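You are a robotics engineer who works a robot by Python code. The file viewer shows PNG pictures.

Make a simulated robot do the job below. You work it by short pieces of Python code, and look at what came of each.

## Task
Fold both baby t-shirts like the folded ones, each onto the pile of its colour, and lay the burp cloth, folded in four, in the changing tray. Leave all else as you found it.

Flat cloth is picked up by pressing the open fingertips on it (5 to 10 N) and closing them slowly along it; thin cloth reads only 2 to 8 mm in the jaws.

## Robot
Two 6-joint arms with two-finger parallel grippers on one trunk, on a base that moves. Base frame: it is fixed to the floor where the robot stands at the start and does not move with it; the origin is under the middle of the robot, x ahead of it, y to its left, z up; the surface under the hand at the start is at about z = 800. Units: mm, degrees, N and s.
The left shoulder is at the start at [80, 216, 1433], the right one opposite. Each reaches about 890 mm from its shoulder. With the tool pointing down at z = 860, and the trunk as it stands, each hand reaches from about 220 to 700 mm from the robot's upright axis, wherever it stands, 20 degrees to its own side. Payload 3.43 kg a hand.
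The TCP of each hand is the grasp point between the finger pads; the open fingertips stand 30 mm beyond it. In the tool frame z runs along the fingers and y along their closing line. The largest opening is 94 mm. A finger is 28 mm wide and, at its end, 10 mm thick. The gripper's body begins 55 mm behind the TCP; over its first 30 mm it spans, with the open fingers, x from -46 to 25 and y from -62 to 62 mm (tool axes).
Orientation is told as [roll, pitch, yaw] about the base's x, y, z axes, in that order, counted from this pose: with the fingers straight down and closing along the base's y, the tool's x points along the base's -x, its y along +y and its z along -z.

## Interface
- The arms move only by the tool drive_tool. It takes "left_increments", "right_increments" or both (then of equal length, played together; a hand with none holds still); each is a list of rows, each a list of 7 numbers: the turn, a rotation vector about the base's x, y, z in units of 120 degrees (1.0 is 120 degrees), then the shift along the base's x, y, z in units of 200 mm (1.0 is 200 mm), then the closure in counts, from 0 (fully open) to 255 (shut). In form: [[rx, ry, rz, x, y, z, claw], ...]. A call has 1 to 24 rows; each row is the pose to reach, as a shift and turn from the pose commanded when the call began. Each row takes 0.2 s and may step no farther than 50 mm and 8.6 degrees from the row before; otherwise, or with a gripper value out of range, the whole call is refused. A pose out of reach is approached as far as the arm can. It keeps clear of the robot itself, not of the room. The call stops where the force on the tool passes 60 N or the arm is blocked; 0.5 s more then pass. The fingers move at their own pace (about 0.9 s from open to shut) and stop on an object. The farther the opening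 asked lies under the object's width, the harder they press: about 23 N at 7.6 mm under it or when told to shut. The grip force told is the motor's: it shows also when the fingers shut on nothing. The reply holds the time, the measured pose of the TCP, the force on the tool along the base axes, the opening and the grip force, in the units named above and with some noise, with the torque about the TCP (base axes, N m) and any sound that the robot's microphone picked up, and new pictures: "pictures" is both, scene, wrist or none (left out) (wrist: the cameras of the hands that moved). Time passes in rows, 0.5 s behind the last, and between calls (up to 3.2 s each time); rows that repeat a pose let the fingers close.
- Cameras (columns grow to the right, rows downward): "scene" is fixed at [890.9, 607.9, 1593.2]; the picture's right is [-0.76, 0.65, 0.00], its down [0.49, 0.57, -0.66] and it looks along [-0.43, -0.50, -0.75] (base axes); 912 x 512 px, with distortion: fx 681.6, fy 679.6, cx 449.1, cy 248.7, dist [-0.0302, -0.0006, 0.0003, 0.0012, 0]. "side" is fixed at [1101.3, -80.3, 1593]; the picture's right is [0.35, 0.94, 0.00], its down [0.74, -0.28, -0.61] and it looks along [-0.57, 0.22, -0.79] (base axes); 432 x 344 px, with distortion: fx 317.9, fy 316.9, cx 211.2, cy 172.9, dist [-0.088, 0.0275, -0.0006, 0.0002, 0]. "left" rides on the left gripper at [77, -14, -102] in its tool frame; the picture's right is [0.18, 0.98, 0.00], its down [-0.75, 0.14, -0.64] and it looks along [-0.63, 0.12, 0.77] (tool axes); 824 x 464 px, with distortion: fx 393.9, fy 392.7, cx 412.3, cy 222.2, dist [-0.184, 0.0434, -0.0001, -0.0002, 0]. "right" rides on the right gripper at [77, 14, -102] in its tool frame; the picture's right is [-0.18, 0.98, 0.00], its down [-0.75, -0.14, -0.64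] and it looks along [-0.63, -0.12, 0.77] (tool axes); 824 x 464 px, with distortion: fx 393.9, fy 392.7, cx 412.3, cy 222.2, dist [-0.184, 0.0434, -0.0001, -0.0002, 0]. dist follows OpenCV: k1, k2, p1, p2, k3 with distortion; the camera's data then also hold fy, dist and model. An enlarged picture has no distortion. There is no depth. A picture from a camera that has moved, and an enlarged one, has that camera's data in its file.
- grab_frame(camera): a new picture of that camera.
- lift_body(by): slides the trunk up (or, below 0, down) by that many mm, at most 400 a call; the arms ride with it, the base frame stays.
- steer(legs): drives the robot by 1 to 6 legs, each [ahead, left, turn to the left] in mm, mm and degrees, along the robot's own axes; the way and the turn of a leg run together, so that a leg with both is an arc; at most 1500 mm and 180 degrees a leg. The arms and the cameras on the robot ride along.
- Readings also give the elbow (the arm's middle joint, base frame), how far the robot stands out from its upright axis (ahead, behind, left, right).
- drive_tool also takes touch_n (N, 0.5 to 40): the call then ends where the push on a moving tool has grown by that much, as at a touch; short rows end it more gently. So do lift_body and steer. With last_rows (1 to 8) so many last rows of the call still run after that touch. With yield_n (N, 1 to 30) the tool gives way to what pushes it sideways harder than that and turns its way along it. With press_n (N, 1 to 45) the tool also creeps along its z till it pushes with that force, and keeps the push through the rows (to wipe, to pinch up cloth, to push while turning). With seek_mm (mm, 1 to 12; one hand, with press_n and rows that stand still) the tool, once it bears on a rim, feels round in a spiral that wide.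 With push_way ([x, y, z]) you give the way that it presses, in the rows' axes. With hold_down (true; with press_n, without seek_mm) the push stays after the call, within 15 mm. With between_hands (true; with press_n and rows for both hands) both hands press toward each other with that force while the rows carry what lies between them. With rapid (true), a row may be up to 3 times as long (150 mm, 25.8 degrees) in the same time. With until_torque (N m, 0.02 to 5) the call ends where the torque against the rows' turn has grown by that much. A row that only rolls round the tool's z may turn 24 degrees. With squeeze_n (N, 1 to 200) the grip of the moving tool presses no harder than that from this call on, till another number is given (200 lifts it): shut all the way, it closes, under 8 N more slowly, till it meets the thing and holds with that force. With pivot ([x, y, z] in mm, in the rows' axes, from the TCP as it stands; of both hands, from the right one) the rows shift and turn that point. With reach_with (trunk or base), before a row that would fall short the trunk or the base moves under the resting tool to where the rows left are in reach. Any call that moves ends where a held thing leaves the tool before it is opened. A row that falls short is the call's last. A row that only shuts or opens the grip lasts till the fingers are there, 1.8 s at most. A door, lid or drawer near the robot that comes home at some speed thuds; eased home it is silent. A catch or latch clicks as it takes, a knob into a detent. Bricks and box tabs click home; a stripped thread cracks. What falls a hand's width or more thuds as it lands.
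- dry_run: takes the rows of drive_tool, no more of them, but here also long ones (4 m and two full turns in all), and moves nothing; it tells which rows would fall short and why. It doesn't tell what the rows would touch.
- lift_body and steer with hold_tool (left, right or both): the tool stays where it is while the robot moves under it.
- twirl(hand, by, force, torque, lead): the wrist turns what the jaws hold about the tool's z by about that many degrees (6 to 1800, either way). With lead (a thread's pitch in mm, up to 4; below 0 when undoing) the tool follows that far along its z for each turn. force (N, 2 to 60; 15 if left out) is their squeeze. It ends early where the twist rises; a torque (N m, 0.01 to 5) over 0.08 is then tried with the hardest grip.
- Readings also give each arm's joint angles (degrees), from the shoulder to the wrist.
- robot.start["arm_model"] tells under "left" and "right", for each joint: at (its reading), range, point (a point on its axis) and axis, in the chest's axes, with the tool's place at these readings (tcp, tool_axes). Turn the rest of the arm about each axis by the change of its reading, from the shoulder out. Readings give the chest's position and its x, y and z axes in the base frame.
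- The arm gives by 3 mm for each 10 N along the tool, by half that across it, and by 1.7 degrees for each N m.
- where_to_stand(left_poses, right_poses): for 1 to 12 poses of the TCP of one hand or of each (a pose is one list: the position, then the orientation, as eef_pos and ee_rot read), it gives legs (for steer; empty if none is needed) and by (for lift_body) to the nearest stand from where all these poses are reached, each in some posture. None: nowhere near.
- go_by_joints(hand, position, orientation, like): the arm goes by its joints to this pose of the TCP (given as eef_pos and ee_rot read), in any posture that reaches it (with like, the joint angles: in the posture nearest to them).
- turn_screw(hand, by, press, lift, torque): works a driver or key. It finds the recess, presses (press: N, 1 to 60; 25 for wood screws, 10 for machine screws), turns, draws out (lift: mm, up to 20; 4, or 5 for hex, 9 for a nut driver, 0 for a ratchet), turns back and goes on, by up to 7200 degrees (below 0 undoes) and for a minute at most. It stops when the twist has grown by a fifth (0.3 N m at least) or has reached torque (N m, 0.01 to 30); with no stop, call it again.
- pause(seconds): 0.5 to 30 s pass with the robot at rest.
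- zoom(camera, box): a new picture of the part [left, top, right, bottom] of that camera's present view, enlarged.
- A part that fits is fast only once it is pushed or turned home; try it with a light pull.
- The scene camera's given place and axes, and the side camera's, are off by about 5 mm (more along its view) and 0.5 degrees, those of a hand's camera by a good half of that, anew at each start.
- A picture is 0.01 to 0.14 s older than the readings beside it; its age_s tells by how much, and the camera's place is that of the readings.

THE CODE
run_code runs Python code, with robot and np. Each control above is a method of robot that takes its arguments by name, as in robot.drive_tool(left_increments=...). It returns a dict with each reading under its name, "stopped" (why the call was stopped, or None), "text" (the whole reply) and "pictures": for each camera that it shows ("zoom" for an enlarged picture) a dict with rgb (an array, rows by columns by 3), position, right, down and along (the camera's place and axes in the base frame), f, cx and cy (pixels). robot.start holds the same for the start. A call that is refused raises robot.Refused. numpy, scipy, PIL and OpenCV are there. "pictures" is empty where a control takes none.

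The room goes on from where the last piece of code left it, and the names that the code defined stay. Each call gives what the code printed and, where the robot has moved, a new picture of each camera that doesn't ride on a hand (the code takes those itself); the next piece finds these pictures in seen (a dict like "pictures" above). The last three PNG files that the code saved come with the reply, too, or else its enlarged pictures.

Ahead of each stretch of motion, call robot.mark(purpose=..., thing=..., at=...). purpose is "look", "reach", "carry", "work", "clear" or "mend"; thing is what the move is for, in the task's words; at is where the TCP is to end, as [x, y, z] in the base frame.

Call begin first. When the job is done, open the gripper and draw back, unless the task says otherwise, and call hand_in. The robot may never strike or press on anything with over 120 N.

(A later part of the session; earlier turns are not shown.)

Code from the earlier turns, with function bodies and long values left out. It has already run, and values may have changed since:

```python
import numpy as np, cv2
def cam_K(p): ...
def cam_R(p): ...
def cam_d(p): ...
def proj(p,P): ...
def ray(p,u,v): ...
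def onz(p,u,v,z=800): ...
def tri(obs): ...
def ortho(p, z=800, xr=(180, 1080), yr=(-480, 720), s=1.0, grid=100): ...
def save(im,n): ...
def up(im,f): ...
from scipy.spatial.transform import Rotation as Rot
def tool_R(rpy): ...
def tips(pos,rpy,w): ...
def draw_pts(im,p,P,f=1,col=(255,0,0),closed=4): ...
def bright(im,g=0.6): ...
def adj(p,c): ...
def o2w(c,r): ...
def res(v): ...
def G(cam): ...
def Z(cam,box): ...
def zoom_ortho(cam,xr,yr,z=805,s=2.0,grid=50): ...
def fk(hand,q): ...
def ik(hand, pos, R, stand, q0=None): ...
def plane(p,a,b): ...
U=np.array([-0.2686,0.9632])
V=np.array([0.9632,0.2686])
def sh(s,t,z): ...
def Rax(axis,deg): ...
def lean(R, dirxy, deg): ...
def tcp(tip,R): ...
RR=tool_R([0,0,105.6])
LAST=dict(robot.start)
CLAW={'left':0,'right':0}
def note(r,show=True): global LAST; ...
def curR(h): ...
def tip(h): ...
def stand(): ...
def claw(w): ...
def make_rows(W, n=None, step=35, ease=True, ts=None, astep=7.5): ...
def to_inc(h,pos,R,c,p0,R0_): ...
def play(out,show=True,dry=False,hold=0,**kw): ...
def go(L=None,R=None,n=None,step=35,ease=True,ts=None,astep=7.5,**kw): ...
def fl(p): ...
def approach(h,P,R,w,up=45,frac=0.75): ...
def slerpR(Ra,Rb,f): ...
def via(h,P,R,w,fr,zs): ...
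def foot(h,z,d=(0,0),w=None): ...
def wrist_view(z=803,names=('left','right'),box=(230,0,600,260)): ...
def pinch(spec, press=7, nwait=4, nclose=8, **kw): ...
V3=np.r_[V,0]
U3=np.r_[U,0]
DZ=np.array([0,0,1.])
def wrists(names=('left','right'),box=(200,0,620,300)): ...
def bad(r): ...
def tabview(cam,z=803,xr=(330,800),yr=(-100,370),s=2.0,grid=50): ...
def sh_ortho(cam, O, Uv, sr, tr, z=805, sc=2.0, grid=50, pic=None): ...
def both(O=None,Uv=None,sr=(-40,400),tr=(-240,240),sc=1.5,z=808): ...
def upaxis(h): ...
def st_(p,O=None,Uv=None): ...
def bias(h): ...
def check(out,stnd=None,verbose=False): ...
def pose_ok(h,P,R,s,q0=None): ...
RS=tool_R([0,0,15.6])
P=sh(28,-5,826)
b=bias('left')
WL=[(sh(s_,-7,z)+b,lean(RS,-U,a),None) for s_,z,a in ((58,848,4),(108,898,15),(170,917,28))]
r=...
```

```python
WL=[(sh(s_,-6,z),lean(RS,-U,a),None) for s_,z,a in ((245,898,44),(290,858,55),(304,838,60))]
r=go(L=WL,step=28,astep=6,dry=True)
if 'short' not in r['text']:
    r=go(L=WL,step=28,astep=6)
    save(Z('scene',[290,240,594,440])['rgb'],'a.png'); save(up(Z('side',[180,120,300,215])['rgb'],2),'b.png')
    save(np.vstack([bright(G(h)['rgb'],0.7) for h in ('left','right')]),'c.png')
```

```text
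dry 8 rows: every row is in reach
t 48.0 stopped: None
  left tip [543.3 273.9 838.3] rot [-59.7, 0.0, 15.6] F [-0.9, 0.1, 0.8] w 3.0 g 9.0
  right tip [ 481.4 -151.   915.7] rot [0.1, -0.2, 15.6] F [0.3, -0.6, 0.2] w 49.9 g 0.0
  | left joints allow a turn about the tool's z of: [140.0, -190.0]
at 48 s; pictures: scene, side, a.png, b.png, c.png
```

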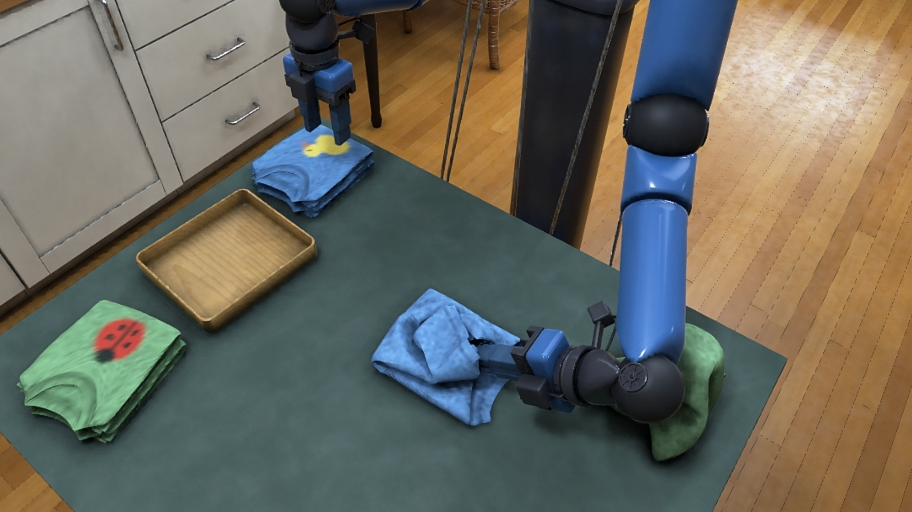

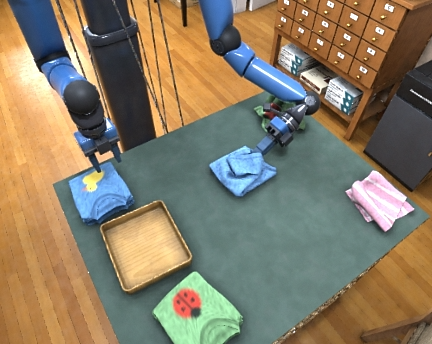

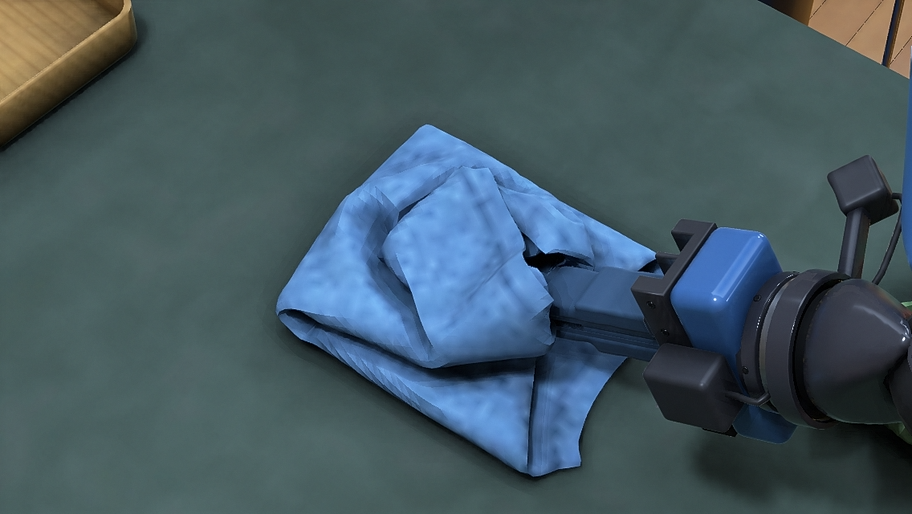

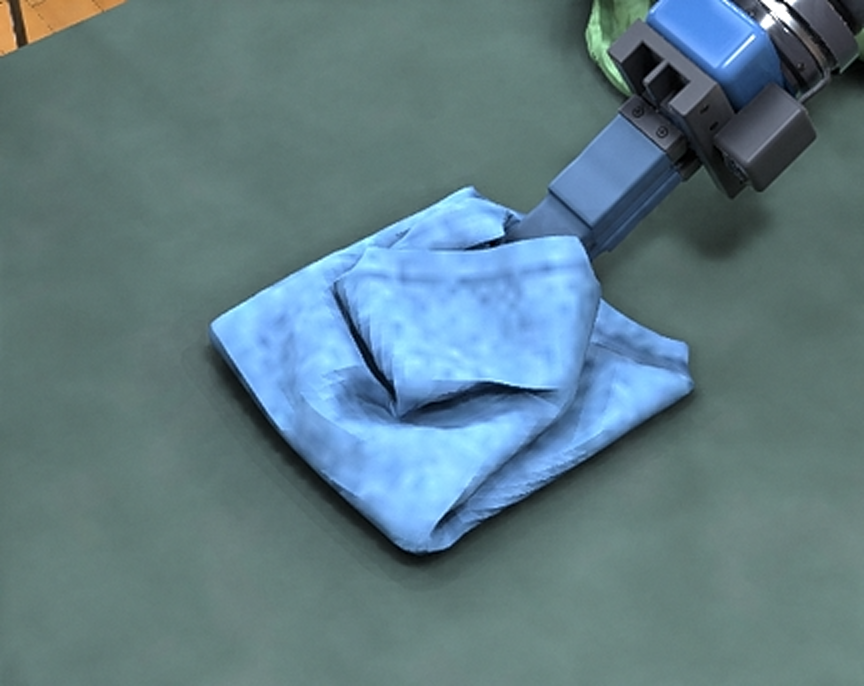

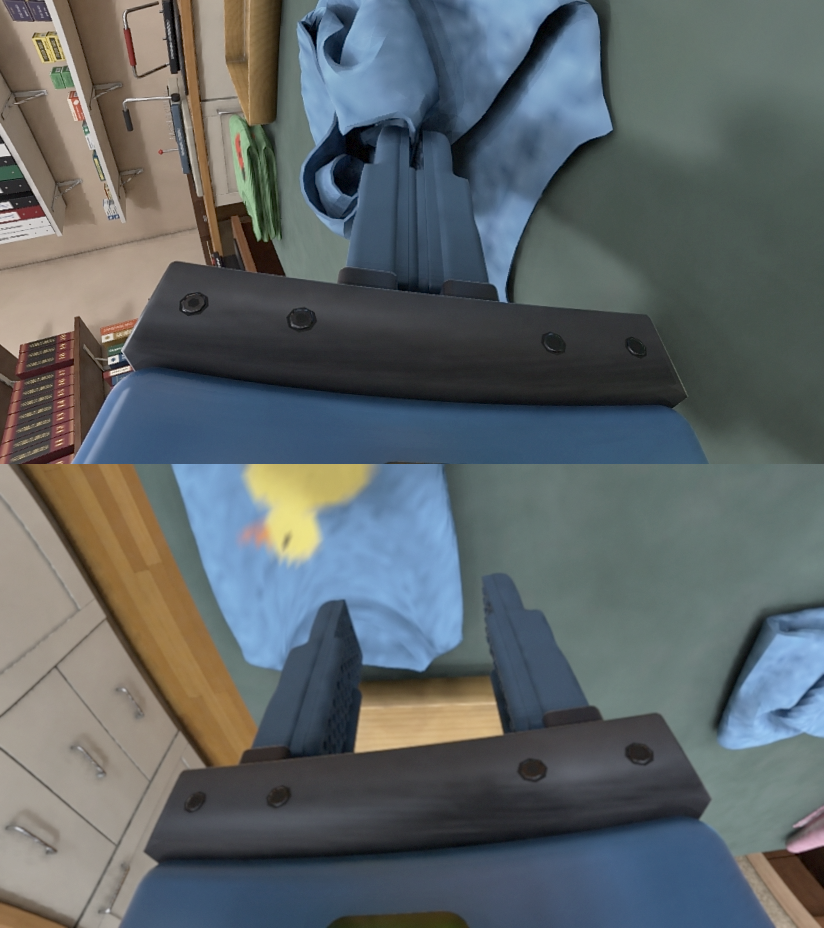

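```python
pa=Z('scene',[350,280,550,400]); pb=Z('side',[204,138,284,202]); pc=Z('left',[260,0,560,260])
save(bright(pa['rgb'],0.8),'a.png'); save(up(pb['rgb'],2),'b.png'); save(bright(pc['rgb'],0.6),'c.png')
```

```text
at 48 s; pictures: a.png, b.png, c.png
```

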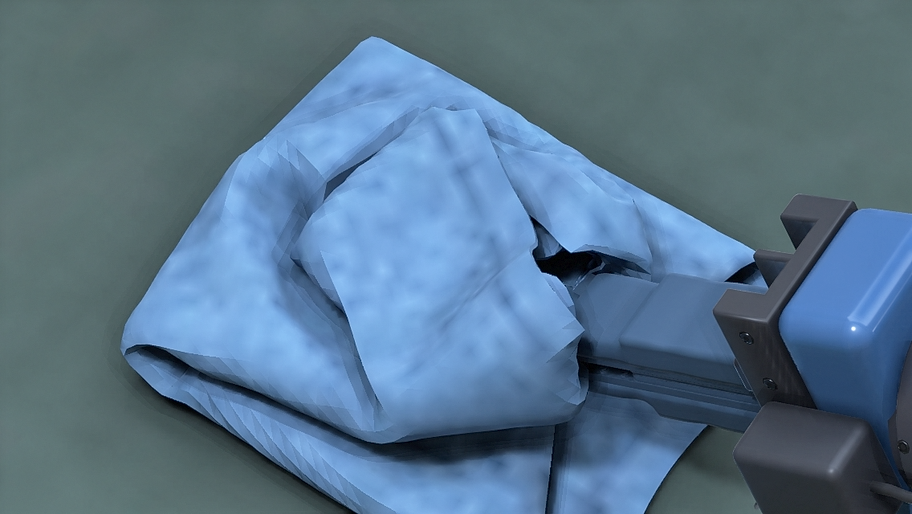

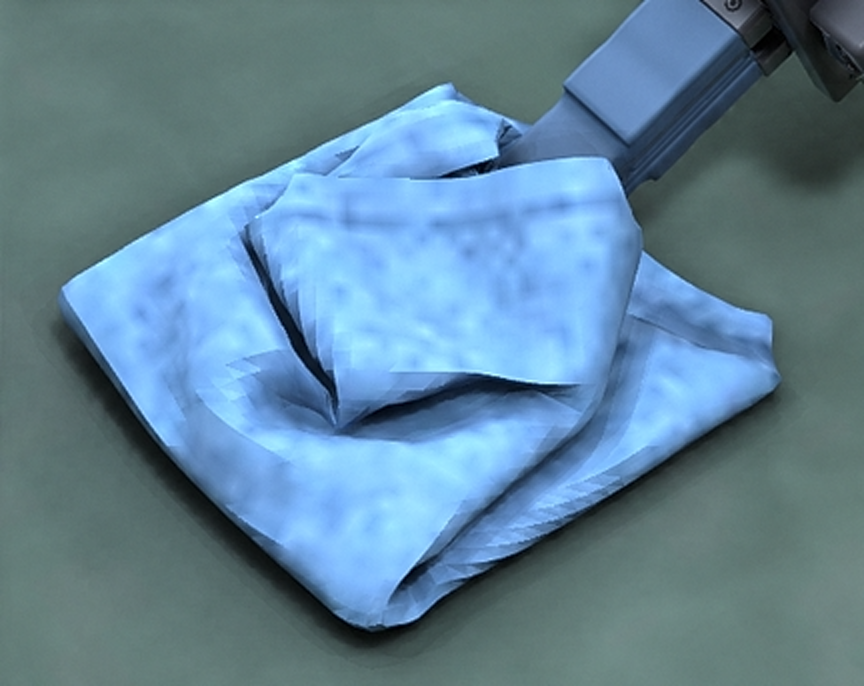

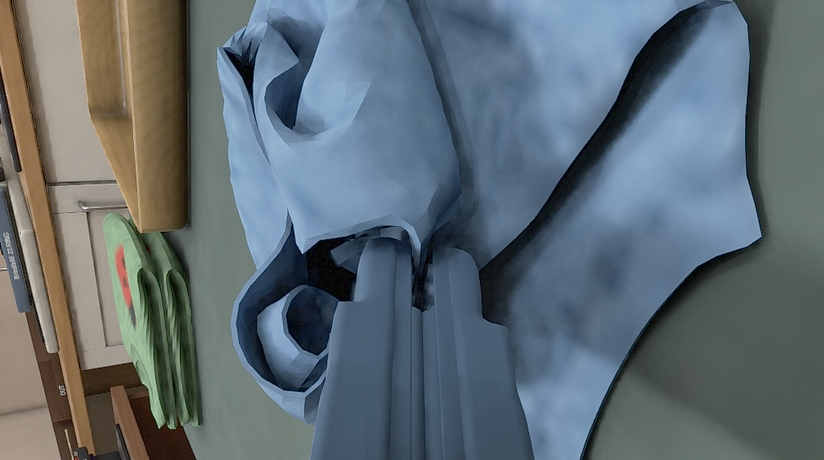

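```python
for nm,a,b in (('beak',(477,110),(297,173)),('far top',(565,290),(608,158)),('near corner',(570,252),(498,158)),('fold near',(372,38),(62,290)),('fold far',(124,345),(372,628))):
    X,e=tri([(pa,*a),(pb,b[0]/2-0.25,b[1]/2-0.25)]); print(nm,st_(X).round(1),X[2].round(1),np.round(e,1))
p=tip('left'); y=upaxis('left')
WL=[(p+6*y+3*U3,None,18),(p+7*y+30*U3,None,22),(p+7*y+65*U3+10*DZ,lean(RS,-U,52),26),(sh(400,-10,890),lean(RS,-U,35),36)]
robot.mark(purpose='mend',thing='hem of the blue baby t-shirt',at=fl(tcp(WL[-1][0],WL[-1][1])))
kw=dict(ts=[3,2,2,2.6],n=10,ease=False)
r=go(L=WL,dry=True,**kw)
if 'short' not in r['text']:
    r=go(L=WL,**kw)
    pa=Z('scene',[350,280,550,410]); pb=Z('side',[204,138,284,202]); pc=G('left')
    save(bright(pa['rgb'],0.8),'a.png'); save(up(pb['rgb'],2),'b.png'); save(bright(pc['rgb'],0.6),'c.png')
```

```text
beak [239.8 -41.3] 862.3 [0.3 0.3]
far top [304.7  13.6] 879.7 [3.4 3.4]
near corner [291.8 -13.5] 859.8 [0.5 0.5]
fold near [178.2 -71.1] 823.9 [0.2 0.2]
fold far [180.4  69.4] 816.6 [1.5 1.5]
dry 10 rows: every row is in reach
t 50.5 stopped: None
  left tip [509.2 366.7 891.3] rot [-35.0, 0.2, 15.7] F [1.2, 0.0, -0.2] w 36.1 g 0.1
  right tip [ 481.4 -151.   915.7] rot [0.1, -0.2, 15.6] F [-0.5, 0.1, -0.5] w 49.9 g 0.0
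  | left joints allow a turn about the tool's z of: [150.0, -190.0]
at 50 s; pictures: scene, side, a.png, b.png, c.png
```

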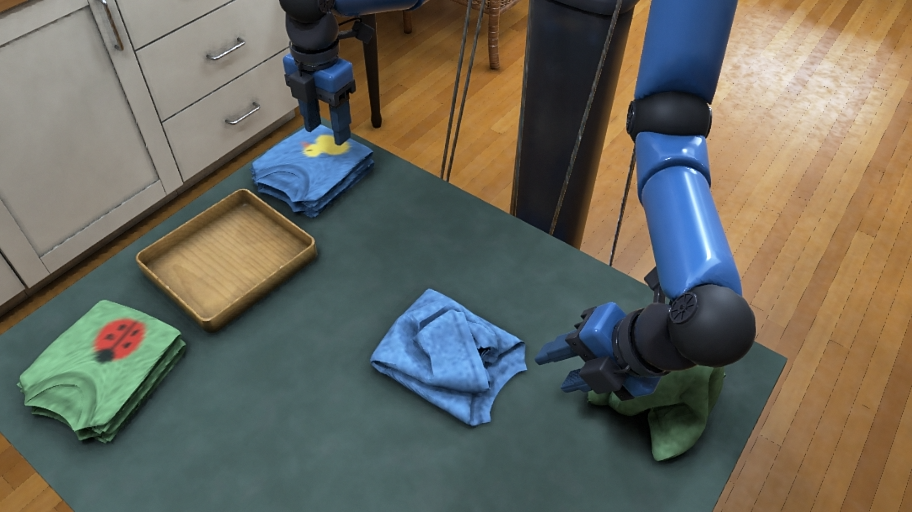

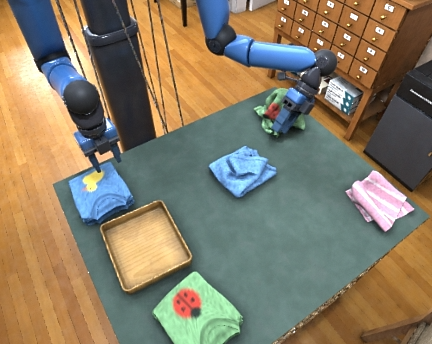

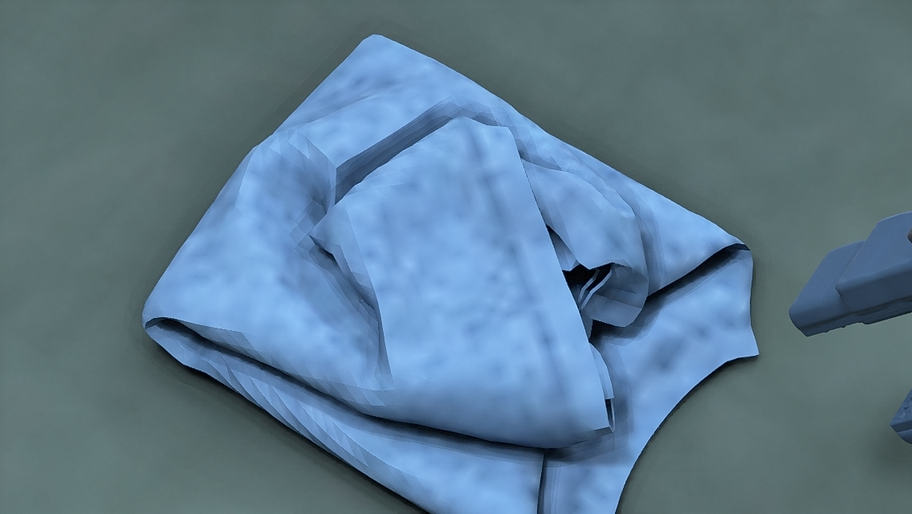

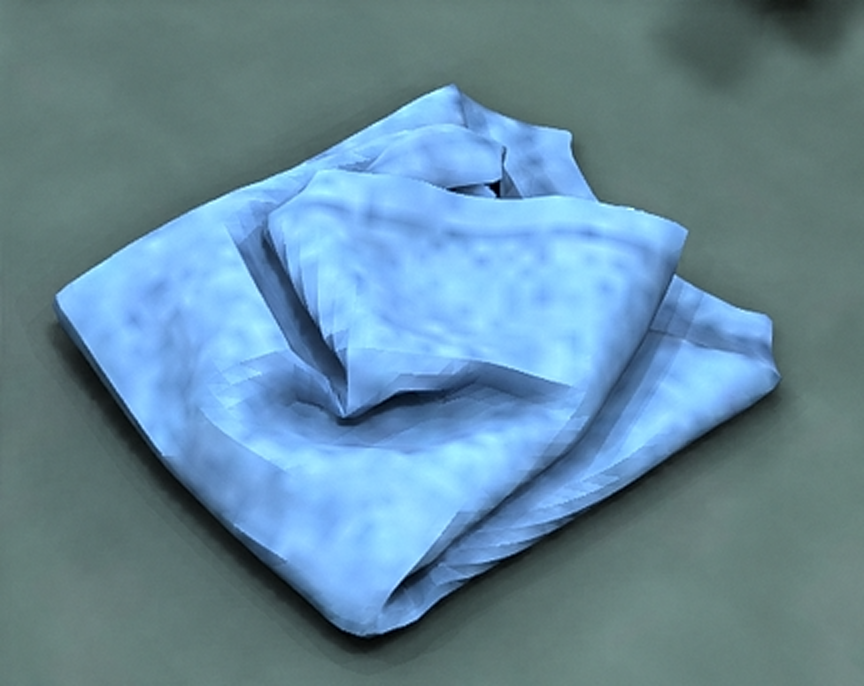

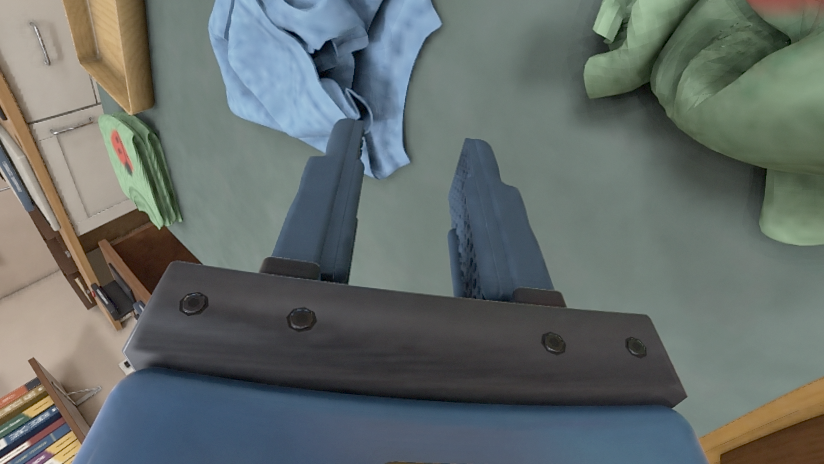

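```python
pc=Z('left',[240,0,440,170]); save(bright(pc['rgb'],0.7),'c.png')
pa2=Z('scene',[440,320,530,410]); save(bright(pa2['rgb'],0.7),'a.png')
for nm,a,b in (('beak',(508,127),(315,172)),('far corner',(605,400),(688,231)),('near corner',(582,266),(502,180)),('near fold?',(637,215),(455,125)),('kink',(312,235),(345,418))):
    X,e=tri([(pa,*a),(pb,b[0]/2-0.25,b[1]/2-0.25)]); print(nm,st_(X).round(1),X[2].round(1),np.round(e,1),proj(pc,X).round(0),proj(pa2,X).round(0))
```

```text
beak [250.6 -45.4] 851.4 [0.1 0.1] [[190. -32.]] [[332. -43.]]
far corner [331.7  25.3] 840.5 [3.6 3.6] [[465. 380.]] [[464. 365.]]
near corner [298.7 -16.8] 842.1 [0.3 0.3] [[370. 164.]] [[438. 158.]]
near fold? [303.  -44.2] 840.4 [1.5 1.5] [[394.  38.]] [[515.  89.]]
kink [212.1  17.7] 830.9 [0.6 0.6] [[186. 184.]] [[ 48. 114.]]
at 50 s; pictures: c.png, a.png
```

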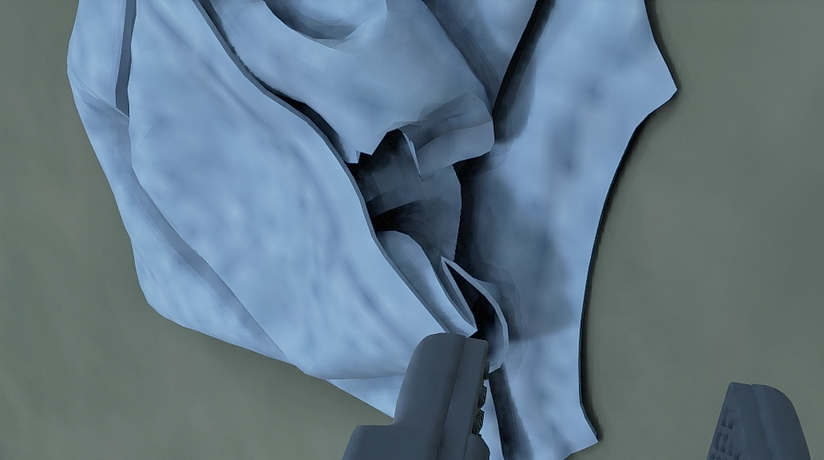

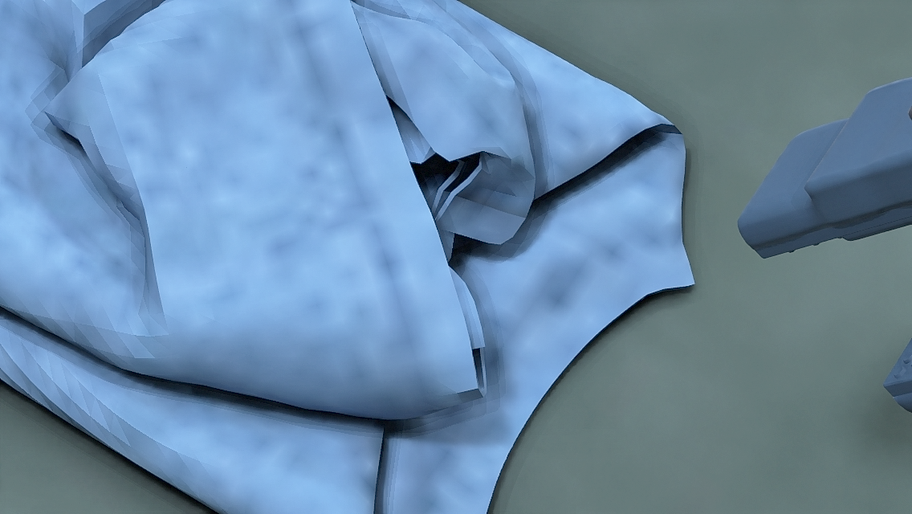

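```python
for nm,a,b in (('far seam',(452,268),(443,257)),('lower layer',(484,347),(507,325)),('inner tip',(474,350),(472,335)),('collar near',(694,286),(677,91)),('near seam',(483,153),(402,130)),('near low',(503,243),(492,150)),('near corner',(448,160),(372,153))):
    X,e=tri([(pa2,*a),(pc,*b)]); print(nm,st_(X).round(1),X[2].round(1),np.round(e,1))
```

```text
far seam [314.3   1.4] 832.5 [0.3 0.3]
lower layer [331.1  13. ] 827.5 [1.6 1.6]
inner tip [328.7  16.7] 834.0 [1.2 1.2]
collar near [354.  -44.5] 801.7 [1.5 1.5]
near seam [305.3 -25.9] 838.8 [0.3 0.3]
near low [314.5 -21.3] 815.9 [1.2 1.2]
near corner [299.7 -18.9] 841.3 [1.1 1.1]
at 50 s; pictures: none, as the robot has not moved
```

```python
def dirst(ds,dt): v=ds*U+dt*V; return v/np.linalg.norm(v)
d=dirst(0.96,-0.28); Rg=lean(tool_R([0,0,31.6]),-d,60)
Pg=sh(307,19,835); d3=np.r_[d,0]
WL=[(Pg+48*d3+12*DZ,Rg,38),(Pg+20*d3+2*DZ,Rg,38),(Pg,Rg,38)]
robot.mark(purpose='mend',thing='hem corner of the blue baby t-shirt',at=fl(tcp(Pg,Rg)))
kw=dict(ts=[4.5,1.6,1.8],n=9)
r=go(L=WL,dry=True,**kw)
if 'short' not in r['text']:
    r=go(L=WL,**kw)
    save(wrists(('left',)),'a.png'); save(Z('scene',[400,300,600,420])['rgb'],'b.png')
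```

```text
dry 9 rows: every row is in reach
t 53.0 stopped: None
  left tip [567.3 284.5 833.2] rot [-60.2, 0.0, 31.4] F [0.6, -0.1, 0.1] w 38.4 g 0.0
  right tip [ 481.5 -150.8  915.7] rot [0.0, -0.2, 15.6] F [-0.4, 0.0, 0.2] w 49.9 g 0.0
  | left joints allow a turn about the tool's z of: [150.0, -190.0]
at 53 s; pictures: scene, side, a.png, b.png
```

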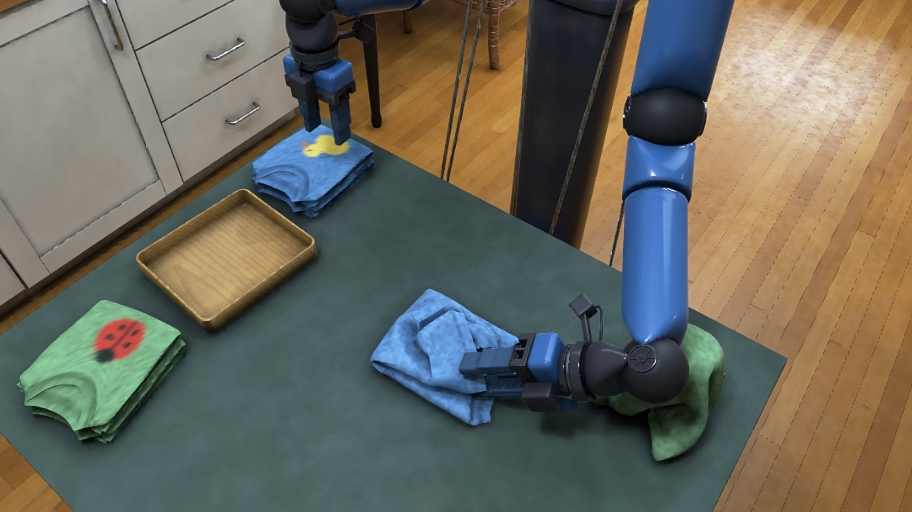

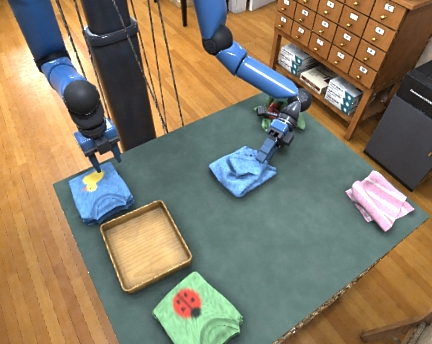

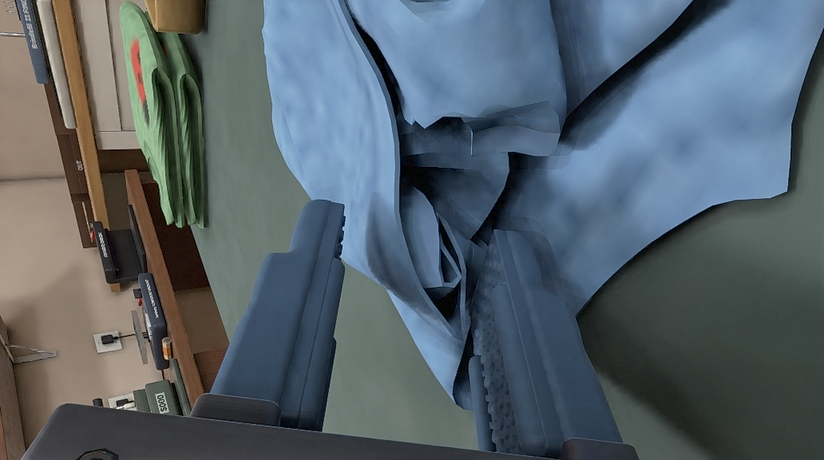

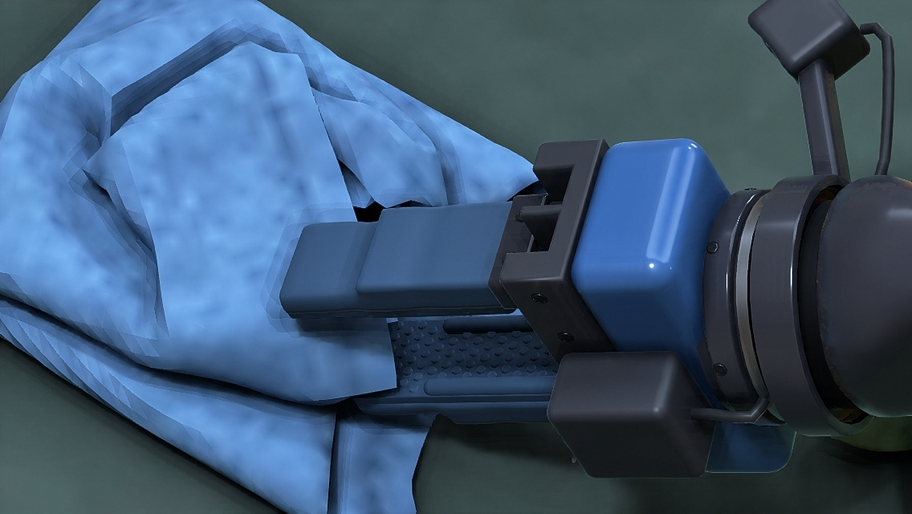

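```python
def shut(hands,n=4,**kw):
    out={h:(np.array([LAST[h+'_eef_pos']]*n,float),Rot.from_matrix([curR(h)]*n),np.minimum(255,CLAW[h]+(255-CLAW[h])*np.arange(1,n+1)/(n-1.5))) for h in hands}
    return play(out,**kw)
r=shut(['left'])
Re=lean(RS,-U,60)
WL=[(sh(312,35,850),slerpR(Rg,Re,0.4),None),(sh(316,62,848),Re,None)]
r=go(L=WL,step=12)
pa=Z('scene',[350,280,550,420]); pb=Z('side',[204,138,284,202])
save(bright(pa['rgb'],0.8),'a.png'); save(up(pb['rgb'],2),'b.png'); save(bright(G('left')['rgb'],0.6),'c.png')
```

```text
t 55.0 stopped: None
  left tip [566.  283.6 833. ] rot [-60.1, 0.0, 31.4] F [0.3, 0.9, 0.0] w 4.3 g 21.9
  right tip [ 481.6 -150.9  915.7] rot [0.0, -0.1, 15.6] F [-0.2, -0.5, -0.6] w 49.9 g 0.1
  | left joints allow a turn about the tool's z of: [150.0, -190.0]
t 56.7 stopped: None
  left tip [604.4 306.3 849.4] rot [-59.8, -0.1, 15.9] F [-0.3, -0.4, 0.1] w 4.3 g 21.6
  right tip [ 481.5 -150.8  915.7] rot [0.0, -0.1, 15.6] F [0.1, 0.1, 0.5] w 49.9 g 0.0
  | left joints allow a turn about the tool's z of: [140.0, -200.0]
at 57 s; pictures: scene, side, a.png, b.png, c.png
```

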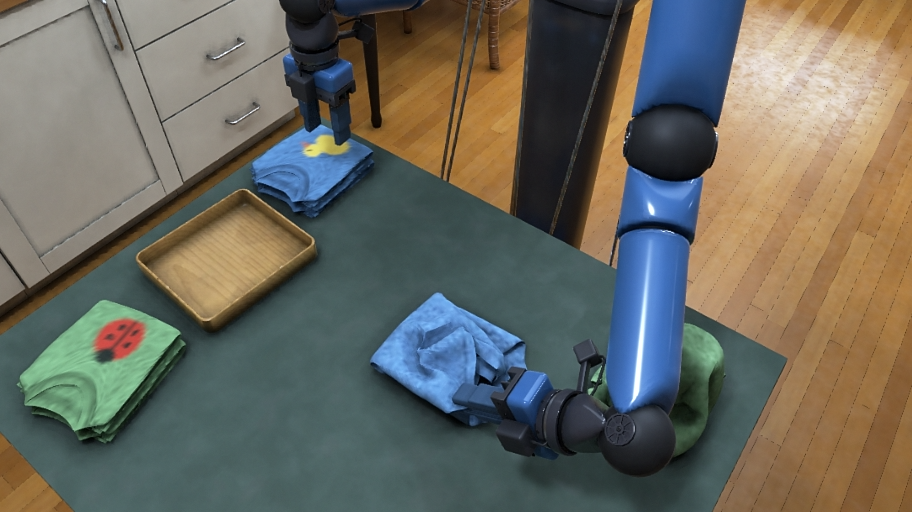

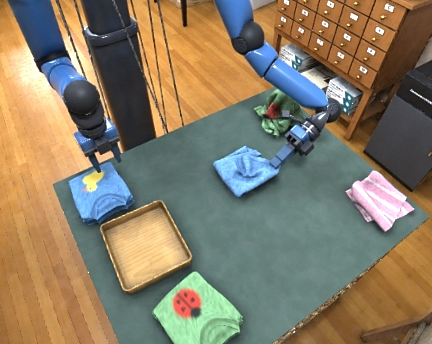

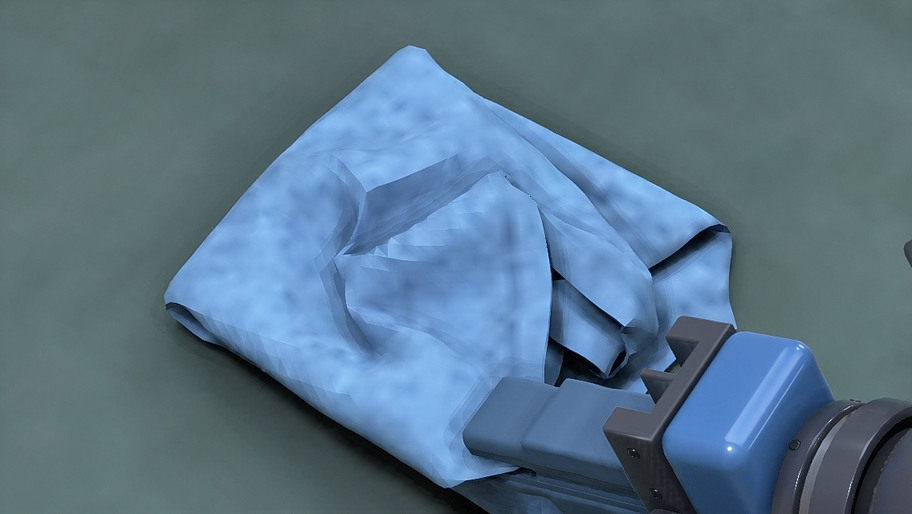

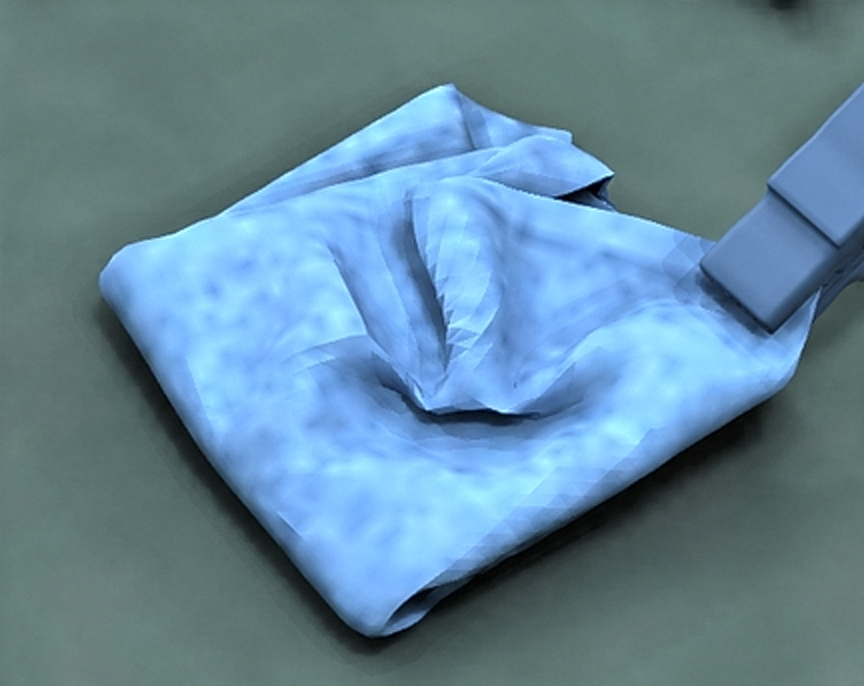

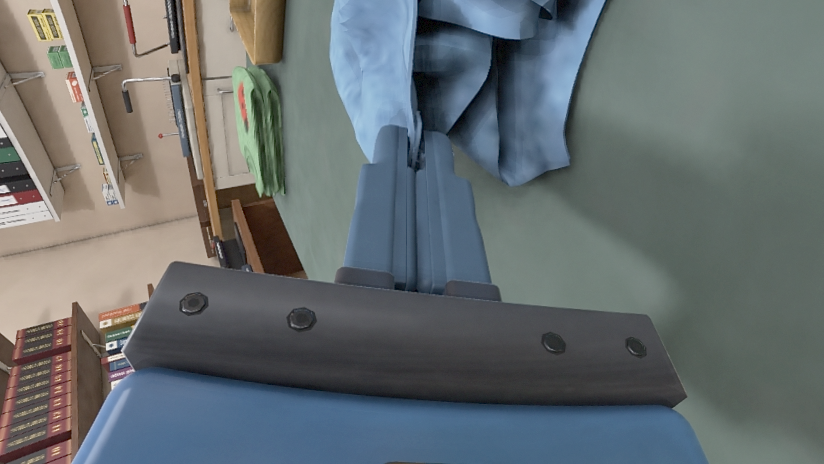

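```python
pa=Z('scene',[420,305,540,400]); pb=Z('side',[226,138,290,189]); pc=Z('left',[300,0,640,200])
save(bright(pa['rgb'],0.8),'a.png'); save(up(pb['rgb'],2),'b.png')
save(both(sr=(150,400),tr=(-120,120),sc=2.5,z=840),'c.png')
```

```text
at 57 s; pictures: a.png, b.png, c.png
```

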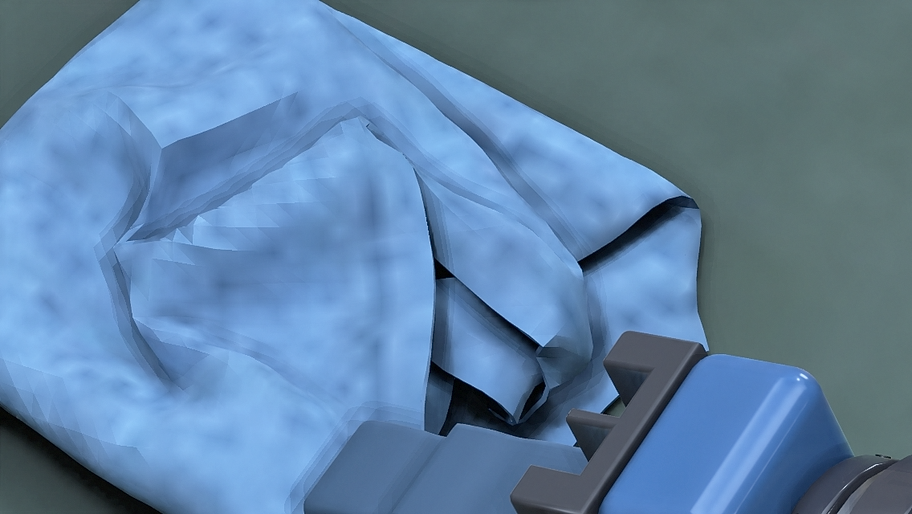

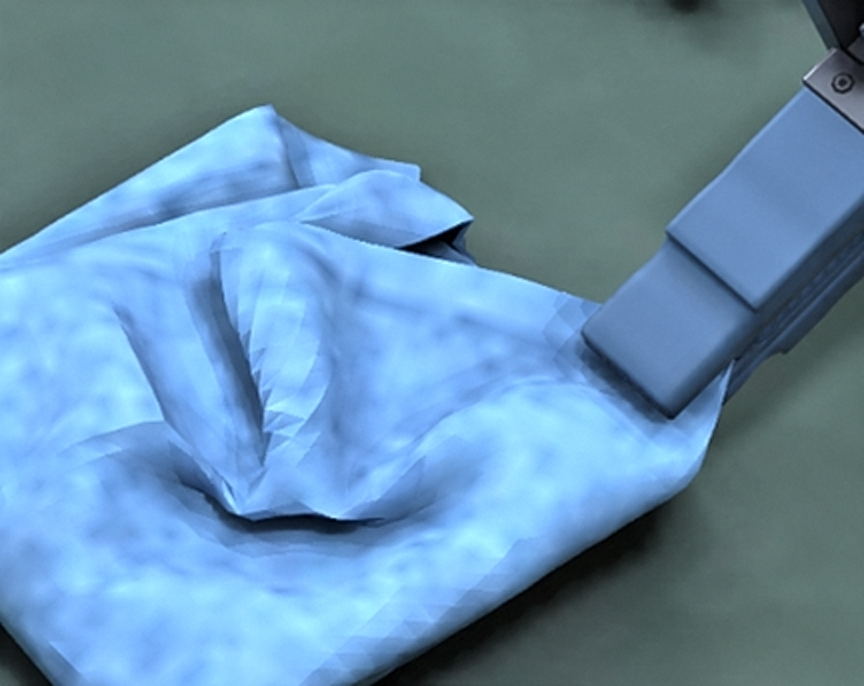

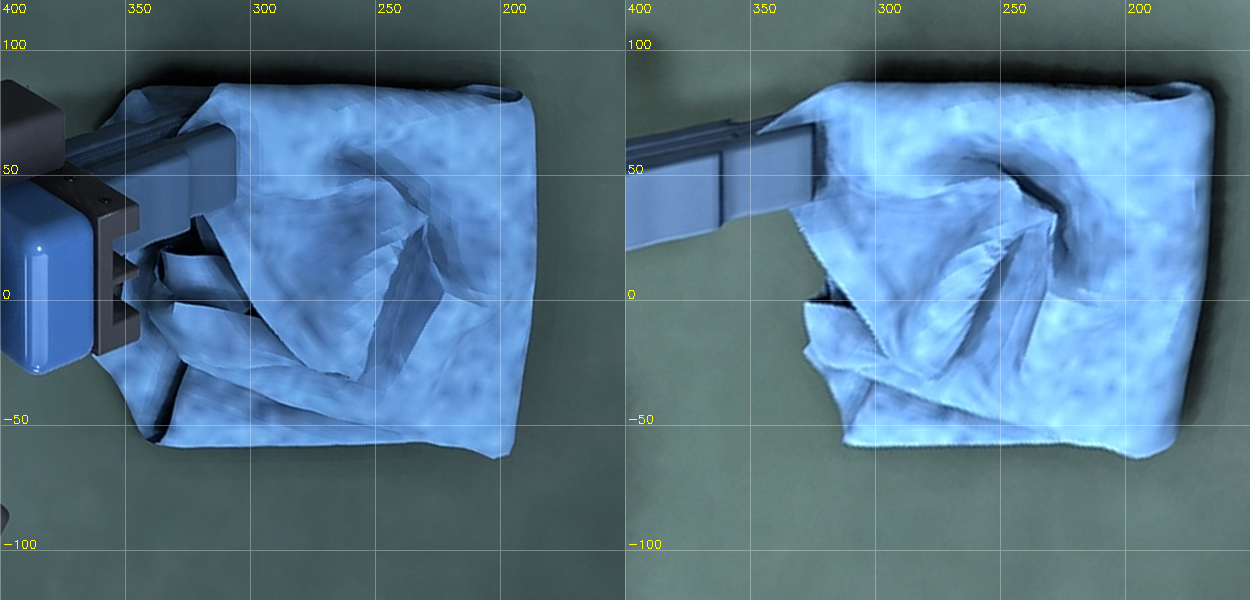

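```python
Rn=lean(RR,U,22); Pn=sh(315,-13,829)
p0=tip('right')
WR=[(p0+(sh(270,-15,895)-p0)*0.5,slerpR(curR('right'),Rn,0.5),46),(sh(285,-14,888),Rn,46),(Pn-28*Rn[:,2],Rn,46),(Pn,Rn,46)]
robot.mark(purpose='mend',thing='hem corner of the blue baby t-shirt',at=fl(tcp(Pn,Rn)))
o=make_rows({'right':WR},ts=[6,6,2,2]); check(o)
r=play(o,dry=True)
if 'short' not in r['text']:
    r=play(o)
    save(wrists(('right',)),'a.png'); save(Z('scene',[400,280,600,420])['rgb'],'b.png'); save(bright(Z('left',[200,0,700,280])['rgb']),'c.png')
```

```text
right err 0.0 min [ -42.  -23.    0.   64.    1. -108.  -53.] max [ -3.  22.   0. 132.  18. -72.  -2.] elbow z 1066.0
dry 18 rows: every row is in reach
t 60.7 stopped: None
  left tip [604.6 306.4 849.3] rot [-59.8, -0.2, 15.9] F [-0.7, -0.1, 0.5] w 4.3 g 21.5
  right tip [532.6 282.  828.3] rot [0.0, -21.7, 105.7] F [0.9, -0.2, 0.7] w 45.9 g 0.3
  | right joints allow a turn about the tool's z of: [220.0, -120.0]
at 61 s; pictures: scene, side, a.png, b.png, c.png
```

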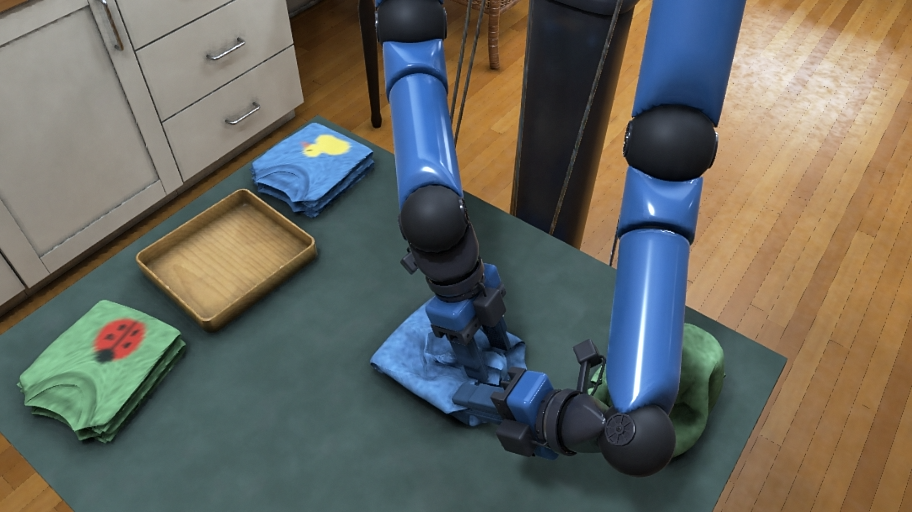

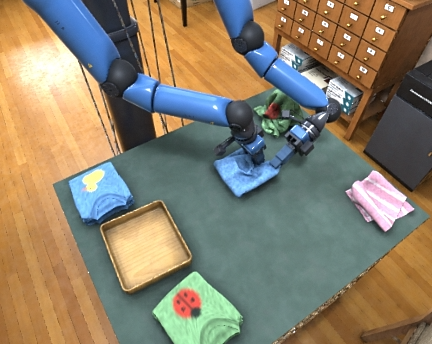

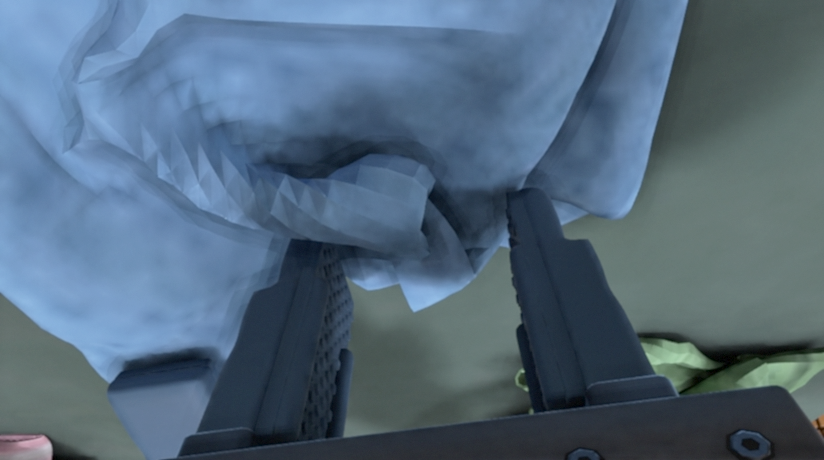

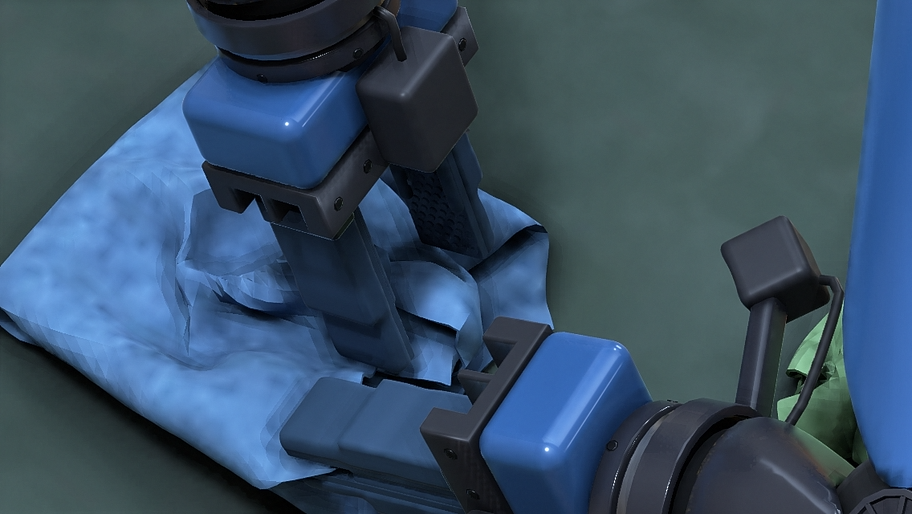

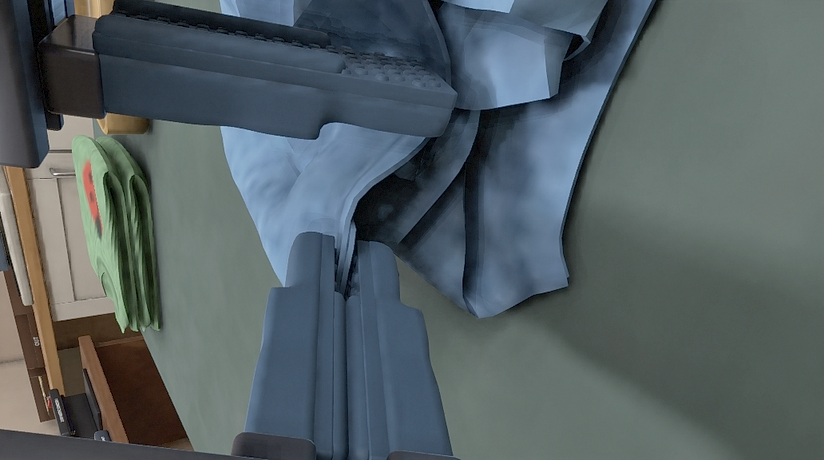

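```python
WR=[(sh(318,-15,843),Rn,42),(sh(328,-17,841),Rn,38),(sh(329,-17,826),Rn,38)]
r=go(R=WR,ts=[1.5,1.2,1.8],n=5,ease=False)
save(wrists(('right',)),'a.png'); save(Z('scene',[430,310,560,400])['rgb'],'b.png'); save(bright(Z('left',[200,0,700,280])['rgb']),'c.png')
```

```text
t 62.7 stopped: None
  left tip [604.5 306.3 849.5] rot [-59.8, -0.2, 16.0] F [-0.2, 0.7, 0.1] w 4.3 g 21.2
  right tip [523.9 294.9 826.6] rot [0.1, -22.2, 105.8] F [-0.6, -0.4, 0.1] w 36.9 g 0.0
  | right joints allow a turn about the tool's z of: [220.0, -120.0]
at 63 s; pictures: scene, side, a.png, b.png, c.png
```

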